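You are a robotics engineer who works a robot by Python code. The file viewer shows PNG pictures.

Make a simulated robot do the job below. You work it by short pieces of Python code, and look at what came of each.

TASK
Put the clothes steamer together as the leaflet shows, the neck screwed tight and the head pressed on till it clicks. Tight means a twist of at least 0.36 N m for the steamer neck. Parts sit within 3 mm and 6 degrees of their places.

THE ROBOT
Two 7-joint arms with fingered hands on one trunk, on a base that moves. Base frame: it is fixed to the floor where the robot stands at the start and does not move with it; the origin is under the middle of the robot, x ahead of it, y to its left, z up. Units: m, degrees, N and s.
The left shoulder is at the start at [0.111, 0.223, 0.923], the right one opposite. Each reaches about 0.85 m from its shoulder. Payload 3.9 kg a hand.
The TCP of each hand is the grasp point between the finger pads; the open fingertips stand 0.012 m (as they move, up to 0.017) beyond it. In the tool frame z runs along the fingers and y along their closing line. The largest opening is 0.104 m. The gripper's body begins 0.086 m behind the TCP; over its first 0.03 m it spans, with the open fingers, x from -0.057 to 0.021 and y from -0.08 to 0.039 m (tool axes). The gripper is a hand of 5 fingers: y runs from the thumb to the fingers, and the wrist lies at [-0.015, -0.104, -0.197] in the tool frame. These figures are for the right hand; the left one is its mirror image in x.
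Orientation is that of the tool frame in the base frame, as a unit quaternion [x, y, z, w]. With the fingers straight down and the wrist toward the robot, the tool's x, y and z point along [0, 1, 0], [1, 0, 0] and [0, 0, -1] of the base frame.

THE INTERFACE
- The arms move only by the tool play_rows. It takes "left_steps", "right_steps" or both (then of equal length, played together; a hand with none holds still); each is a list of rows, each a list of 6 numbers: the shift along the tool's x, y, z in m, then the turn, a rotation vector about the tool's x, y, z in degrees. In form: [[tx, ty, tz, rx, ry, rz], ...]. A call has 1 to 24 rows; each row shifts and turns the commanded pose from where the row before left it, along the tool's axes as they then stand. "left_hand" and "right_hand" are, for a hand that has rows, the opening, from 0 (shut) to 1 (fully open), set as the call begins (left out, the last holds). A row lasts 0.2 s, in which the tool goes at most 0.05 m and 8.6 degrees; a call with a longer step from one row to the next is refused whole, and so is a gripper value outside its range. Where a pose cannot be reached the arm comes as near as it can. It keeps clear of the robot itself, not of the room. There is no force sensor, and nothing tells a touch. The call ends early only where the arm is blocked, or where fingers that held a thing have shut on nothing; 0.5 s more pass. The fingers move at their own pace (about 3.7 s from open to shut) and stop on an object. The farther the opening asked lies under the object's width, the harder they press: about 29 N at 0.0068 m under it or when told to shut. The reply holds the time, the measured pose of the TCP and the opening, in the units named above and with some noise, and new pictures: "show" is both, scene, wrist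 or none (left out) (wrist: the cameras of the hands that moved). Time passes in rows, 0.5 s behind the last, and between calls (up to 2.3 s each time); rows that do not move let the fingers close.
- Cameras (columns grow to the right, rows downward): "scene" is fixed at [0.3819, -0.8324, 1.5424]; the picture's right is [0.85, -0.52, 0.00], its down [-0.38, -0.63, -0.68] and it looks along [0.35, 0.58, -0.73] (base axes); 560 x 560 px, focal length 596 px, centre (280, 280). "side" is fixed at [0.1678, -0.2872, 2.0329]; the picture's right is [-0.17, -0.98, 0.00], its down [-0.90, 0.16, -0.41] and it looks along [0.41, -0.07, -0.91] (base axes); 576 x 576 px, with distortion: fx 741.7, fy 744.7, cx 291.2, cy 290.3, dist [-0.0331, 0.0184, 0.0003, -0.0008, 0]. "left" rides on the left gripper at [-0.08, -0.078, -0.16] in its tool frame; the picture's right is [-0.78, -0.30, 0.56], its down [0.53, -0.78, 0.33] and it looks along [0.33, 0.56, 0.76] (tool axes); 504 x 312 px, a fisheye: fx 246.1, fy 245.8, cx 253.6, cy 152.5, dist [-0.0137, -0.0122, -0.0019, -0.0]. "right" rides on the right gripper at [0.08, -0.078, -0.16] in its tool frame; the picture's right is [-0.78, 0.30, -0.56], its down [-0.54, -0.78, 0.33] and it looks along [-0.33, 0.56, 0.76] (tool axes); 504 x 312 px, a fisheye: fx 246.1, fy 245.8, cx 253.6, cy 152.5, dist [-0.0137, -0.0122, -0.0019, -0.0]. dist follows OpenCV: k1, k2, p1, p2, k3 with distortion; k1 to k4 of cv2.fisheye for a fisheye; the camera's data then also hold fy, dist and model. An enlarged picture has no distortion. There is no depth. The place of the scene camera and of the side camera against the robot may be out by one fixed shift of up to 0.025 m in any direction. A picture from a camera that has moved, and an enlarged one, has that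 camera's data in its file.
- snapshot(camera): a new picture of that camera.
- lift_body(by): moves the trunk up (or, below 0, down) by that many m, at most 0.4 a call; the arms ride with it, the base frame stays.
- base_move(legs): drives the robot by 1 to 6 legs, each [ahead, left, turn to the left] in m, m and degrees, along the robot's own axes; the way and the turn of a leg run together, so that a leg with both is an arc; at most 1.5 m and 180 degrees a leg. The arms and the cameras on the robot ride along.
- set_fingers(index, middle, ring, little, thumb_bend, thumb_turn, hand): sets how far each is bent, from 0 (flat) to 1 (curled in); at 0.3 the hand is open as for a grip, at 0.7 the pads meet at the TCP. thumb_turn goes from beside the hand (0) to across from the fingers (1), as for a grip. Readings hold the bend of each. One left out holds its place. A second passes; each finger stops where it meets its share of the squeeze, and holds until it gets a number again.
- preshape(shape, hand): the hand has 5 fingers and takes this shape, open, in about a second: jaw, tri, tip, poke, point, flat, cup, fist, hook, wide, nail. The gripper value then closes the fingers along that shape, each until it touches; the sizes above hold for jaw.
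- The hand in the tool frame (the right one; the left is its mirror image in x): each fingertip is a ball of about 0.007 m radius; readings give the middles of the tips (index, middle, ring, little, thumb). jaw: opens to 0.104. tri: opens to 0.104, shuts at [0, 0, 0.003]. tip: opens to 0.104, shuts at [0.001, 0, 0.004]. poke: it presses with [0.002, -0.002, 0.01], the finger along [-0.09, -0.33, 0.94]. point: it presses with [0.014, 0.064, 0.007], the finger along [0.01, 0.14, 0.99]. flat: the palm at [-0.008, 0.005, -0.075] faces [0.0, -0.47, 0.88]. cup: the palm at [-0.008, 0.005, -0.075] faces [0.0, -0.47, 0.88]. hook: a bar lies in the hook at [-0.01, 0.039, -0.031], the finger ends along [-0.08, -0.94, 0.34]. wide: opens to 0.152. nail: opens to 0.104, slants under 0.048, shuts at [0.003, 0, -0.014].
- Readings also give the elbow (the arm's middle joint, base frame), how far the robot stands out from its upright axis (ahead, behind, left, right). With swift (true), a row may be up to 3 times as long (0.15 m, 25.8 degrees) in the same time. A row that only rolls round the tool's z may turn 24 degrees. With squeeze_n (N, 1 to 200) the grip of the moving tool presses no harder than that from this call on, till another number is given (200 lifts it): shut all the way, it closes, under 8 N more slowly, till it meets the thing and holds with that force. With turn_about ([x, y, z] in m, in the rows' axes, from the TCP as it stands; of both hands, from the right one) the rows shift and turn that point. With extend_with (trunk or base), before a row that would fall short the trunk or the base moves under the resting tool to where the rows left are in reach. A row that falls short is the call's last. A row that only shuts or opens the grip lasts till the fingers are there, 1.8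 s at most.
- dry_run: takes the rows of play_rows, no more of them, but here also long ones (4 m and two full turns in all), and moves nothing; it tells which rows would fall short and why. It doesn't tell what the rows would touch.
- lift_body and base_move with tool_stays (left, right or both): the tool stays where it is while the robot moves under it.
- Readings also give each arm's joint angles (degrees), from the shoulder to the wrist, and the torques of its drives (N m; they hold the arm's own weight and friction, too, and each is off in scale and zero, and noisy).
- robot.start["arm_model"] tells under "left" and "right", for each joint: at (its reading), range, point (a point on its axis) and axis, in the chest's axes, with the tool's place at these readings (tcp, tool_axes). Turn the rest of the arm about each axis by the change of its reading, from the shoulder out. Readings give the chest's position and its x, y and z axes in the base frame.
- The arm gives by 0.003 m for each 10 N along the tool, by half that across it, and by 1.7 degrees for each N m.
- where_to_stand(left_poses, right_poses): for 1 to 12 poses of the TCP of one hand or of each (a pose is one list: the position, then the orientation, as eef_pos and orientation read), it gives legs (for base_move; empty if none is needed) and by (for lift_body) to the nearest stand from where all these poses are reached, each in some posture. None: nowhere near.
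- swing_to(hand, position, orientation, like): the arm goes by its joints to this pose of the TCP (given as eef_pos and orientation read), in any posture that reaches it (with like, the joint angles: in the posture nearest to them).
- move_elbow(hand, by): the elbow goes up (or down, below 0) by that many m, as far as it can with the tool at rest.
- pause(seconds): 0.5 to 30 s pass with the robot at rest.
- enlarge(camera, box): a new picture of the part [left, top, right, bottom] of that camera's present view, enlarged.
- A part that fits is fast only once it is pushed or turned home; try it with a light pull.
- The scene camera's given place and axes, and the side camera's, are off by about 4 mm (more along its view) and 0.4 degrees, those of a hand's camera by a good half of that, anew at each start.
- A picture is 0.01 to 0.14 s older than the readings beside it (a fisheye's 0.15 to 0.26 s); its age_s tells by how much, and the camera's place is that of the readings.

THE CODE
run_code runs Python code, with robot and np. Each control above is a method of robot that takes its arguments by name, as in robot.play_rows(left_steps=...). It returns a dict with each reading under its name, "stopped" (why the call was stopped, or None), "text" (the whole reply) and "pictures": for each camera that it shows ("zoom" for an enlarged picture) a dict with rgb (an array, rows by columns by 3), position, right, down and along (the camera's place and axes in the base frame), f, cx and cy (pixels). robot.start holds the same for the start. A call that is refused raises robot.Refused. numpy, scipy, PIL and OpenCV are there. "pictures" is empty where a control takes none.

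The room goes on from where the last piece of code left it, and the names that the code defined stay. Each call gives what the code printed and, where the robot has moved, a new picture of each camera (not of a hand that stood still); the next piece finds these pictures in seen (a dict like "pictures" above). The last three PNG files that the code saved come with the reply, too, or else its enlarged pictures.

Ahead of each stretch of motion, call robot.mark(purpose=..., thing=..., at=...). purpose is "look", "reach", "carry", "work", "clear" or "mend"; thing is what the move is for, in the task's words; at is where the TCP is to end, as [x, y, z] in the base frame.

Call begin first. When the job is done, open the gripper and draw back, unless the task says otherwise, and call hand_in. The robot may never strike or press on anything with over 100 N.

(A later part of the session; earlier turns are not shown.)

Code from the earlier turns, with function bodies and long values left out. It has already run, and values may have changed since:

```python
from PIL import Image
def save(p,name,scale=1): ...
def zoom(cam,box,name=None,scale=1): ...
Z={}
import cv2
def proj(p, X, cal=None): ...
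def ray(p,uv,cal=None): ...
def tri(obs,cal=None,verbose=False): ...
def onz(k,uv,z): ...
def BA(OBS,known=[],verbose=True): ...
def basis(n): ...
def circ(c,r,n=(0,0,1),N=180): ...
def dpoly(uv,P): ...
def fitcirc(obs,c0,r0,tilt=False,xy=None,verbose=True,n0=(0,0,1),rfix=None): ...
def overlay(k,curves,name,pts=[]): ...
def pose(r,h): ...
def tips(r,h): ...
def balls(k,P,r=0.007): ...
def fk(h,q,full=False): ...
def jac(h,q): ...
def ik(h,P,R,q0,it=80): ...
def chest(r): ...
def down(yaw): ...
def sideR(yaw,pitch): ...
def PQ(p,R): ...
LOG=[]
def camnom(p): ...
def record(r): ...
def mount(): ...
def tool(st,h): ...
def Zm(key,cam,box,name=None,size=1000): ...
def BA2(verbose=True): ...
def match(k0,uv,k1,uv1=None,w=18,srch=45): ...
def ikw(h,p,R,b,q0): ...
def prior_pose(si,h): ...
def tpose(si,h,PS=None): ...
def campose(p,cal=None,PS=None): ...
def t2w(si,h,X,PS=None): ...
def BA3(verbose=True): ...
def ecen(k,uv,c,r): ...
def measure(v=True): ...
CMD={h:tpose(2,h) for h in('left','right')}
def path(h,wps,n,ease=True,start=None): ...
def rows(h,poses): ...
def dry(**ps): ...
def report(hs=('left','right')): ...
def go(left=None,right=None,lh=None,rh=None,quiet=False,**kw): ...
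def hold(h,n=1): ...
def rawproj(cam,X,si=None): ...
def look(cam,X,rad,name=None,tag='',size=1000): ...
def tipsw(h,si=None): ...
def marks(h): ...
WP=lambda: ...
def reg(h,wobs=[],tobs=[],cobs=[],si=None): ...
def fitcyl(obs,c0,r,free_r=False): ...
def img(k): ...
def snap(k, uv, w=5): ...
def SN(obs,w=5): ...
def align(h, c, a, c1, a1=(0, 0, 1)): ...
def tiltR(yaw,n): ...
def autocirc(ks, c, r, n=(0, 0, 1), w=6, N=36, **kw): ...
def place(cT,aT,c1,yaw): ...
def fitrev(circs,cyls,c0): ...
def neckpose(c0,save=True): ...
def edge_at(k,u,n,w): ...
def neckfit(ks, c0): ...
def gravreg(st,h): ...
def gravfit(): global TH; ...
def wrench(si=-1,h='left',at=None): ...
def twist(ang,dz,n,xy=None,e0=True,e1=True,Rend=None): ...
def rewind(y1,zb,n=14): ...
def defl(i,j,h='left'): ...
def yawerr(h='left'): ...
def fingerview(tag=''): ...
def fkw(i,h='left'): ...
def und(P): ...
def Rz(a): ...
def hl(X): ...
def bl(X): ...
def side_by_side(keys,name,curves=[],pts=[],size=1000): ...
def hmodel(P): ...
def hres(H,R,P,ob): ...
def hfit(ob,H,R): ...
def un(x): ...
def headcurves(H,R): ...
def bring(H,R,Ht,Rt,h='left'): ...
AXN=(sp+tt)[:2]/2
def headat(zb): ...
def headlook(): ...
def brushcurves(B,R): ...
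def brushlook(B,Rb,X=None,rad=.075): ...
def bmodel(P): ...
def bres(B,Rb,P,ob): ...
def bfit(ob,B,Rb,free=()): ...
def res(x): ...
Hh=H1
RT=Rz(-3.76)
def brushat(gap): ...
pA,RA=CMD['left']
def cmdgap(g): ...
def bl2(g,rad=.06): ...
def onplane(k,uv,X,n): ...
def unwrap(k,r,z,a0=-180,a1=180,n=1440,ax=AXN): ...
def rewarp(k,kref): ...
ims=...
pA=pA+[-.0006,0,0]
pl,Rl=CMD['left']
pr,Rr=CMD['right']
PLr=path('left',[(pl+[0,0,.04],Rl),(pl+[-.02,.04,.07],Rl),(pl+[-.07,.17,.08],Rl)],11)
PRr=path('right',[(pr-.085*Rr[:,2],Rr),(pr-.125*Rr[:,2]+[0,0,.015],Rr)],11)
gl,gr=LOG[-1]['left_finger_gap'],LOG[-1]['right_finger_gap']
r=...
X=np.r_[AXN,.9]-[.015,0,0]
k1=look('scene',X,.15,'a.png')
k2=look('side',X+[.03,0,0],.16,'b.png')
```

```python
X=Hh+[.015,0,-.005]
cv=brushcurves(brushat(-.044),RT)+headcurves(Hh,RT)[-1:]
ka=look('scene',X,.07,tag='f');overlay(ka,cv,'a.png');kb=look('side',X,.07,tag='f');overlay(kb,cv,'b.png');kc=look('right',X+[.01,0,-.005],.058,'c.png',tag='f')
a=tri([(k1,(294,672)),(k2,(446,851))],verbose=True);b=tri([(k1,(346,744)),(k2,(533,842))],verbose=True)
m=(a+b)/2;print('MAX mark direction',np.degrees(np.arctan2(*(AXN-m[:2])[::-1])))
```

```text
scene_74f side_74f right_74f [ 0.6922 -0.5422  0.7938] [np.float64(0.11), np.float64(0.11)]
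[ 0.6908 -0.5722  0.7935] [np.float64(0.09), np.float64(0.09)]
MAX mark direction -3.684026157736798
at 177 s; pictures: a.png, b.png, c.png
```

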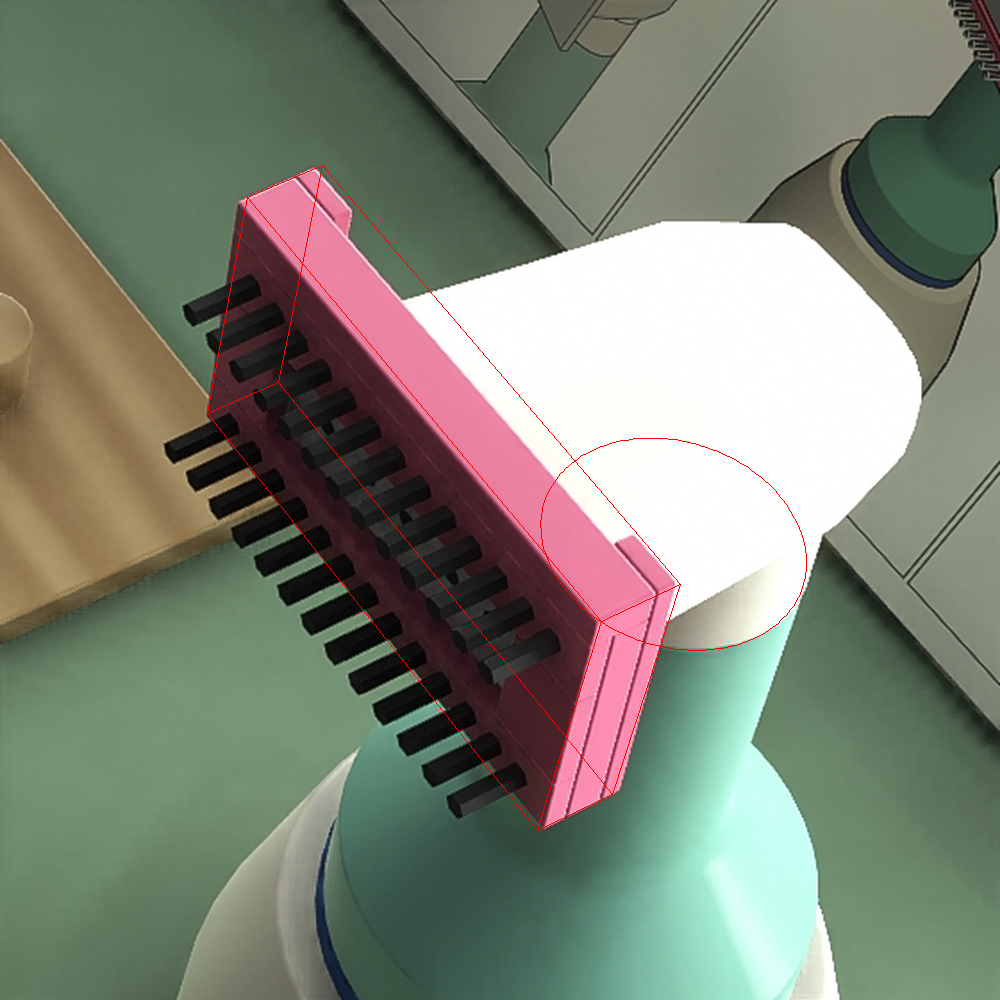

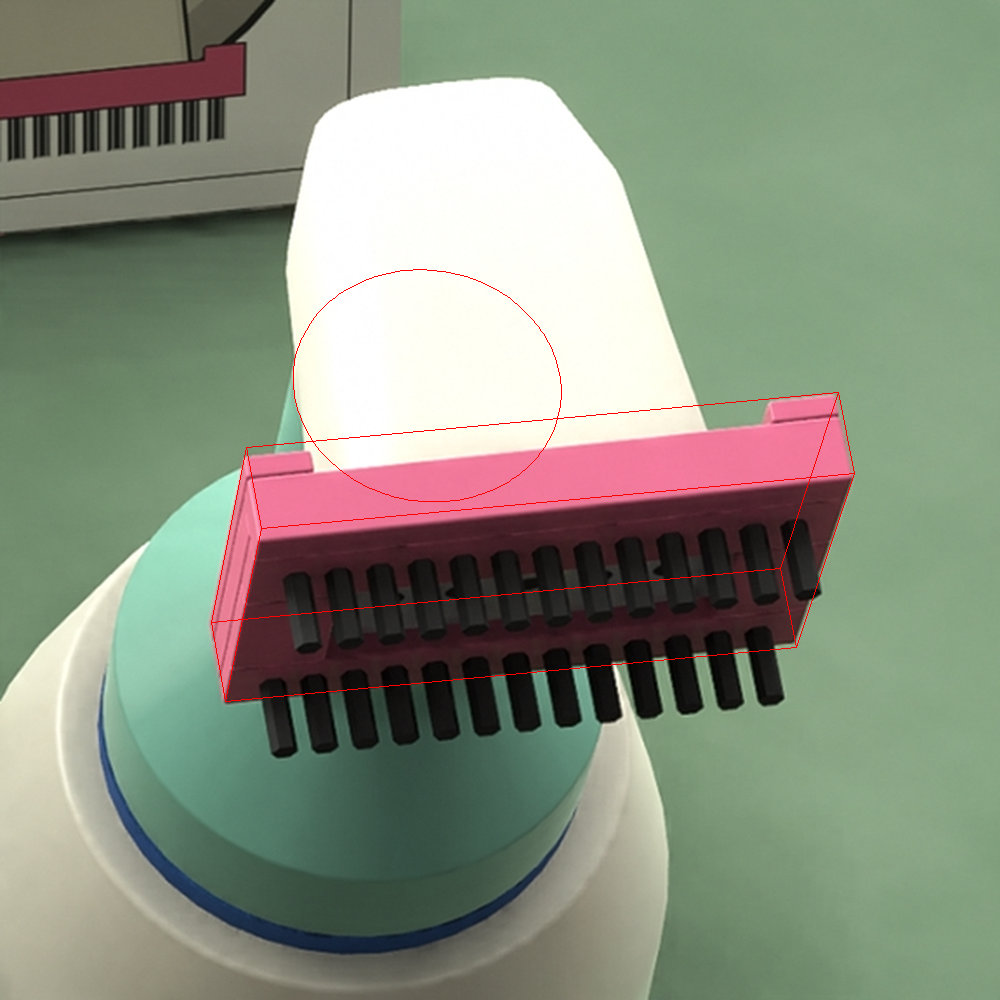

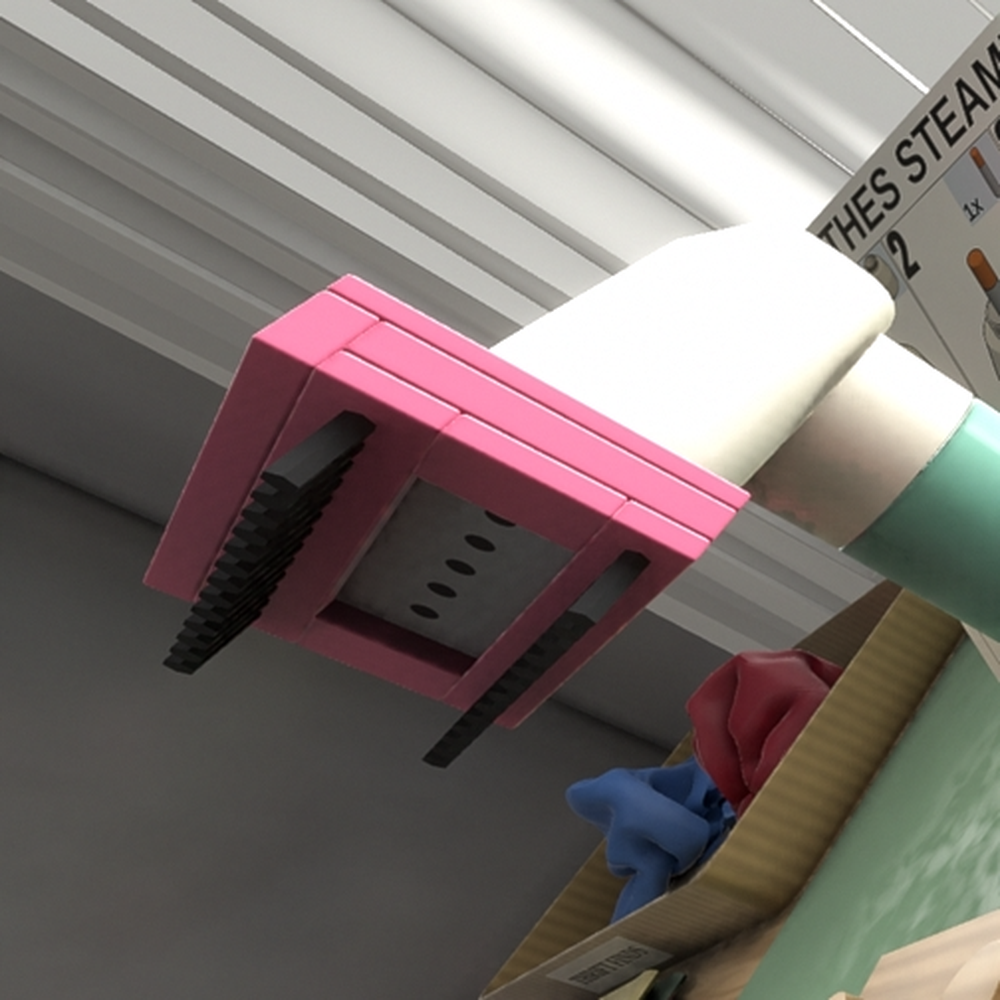

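Request:
hand_in()

```text
Handed in.
```

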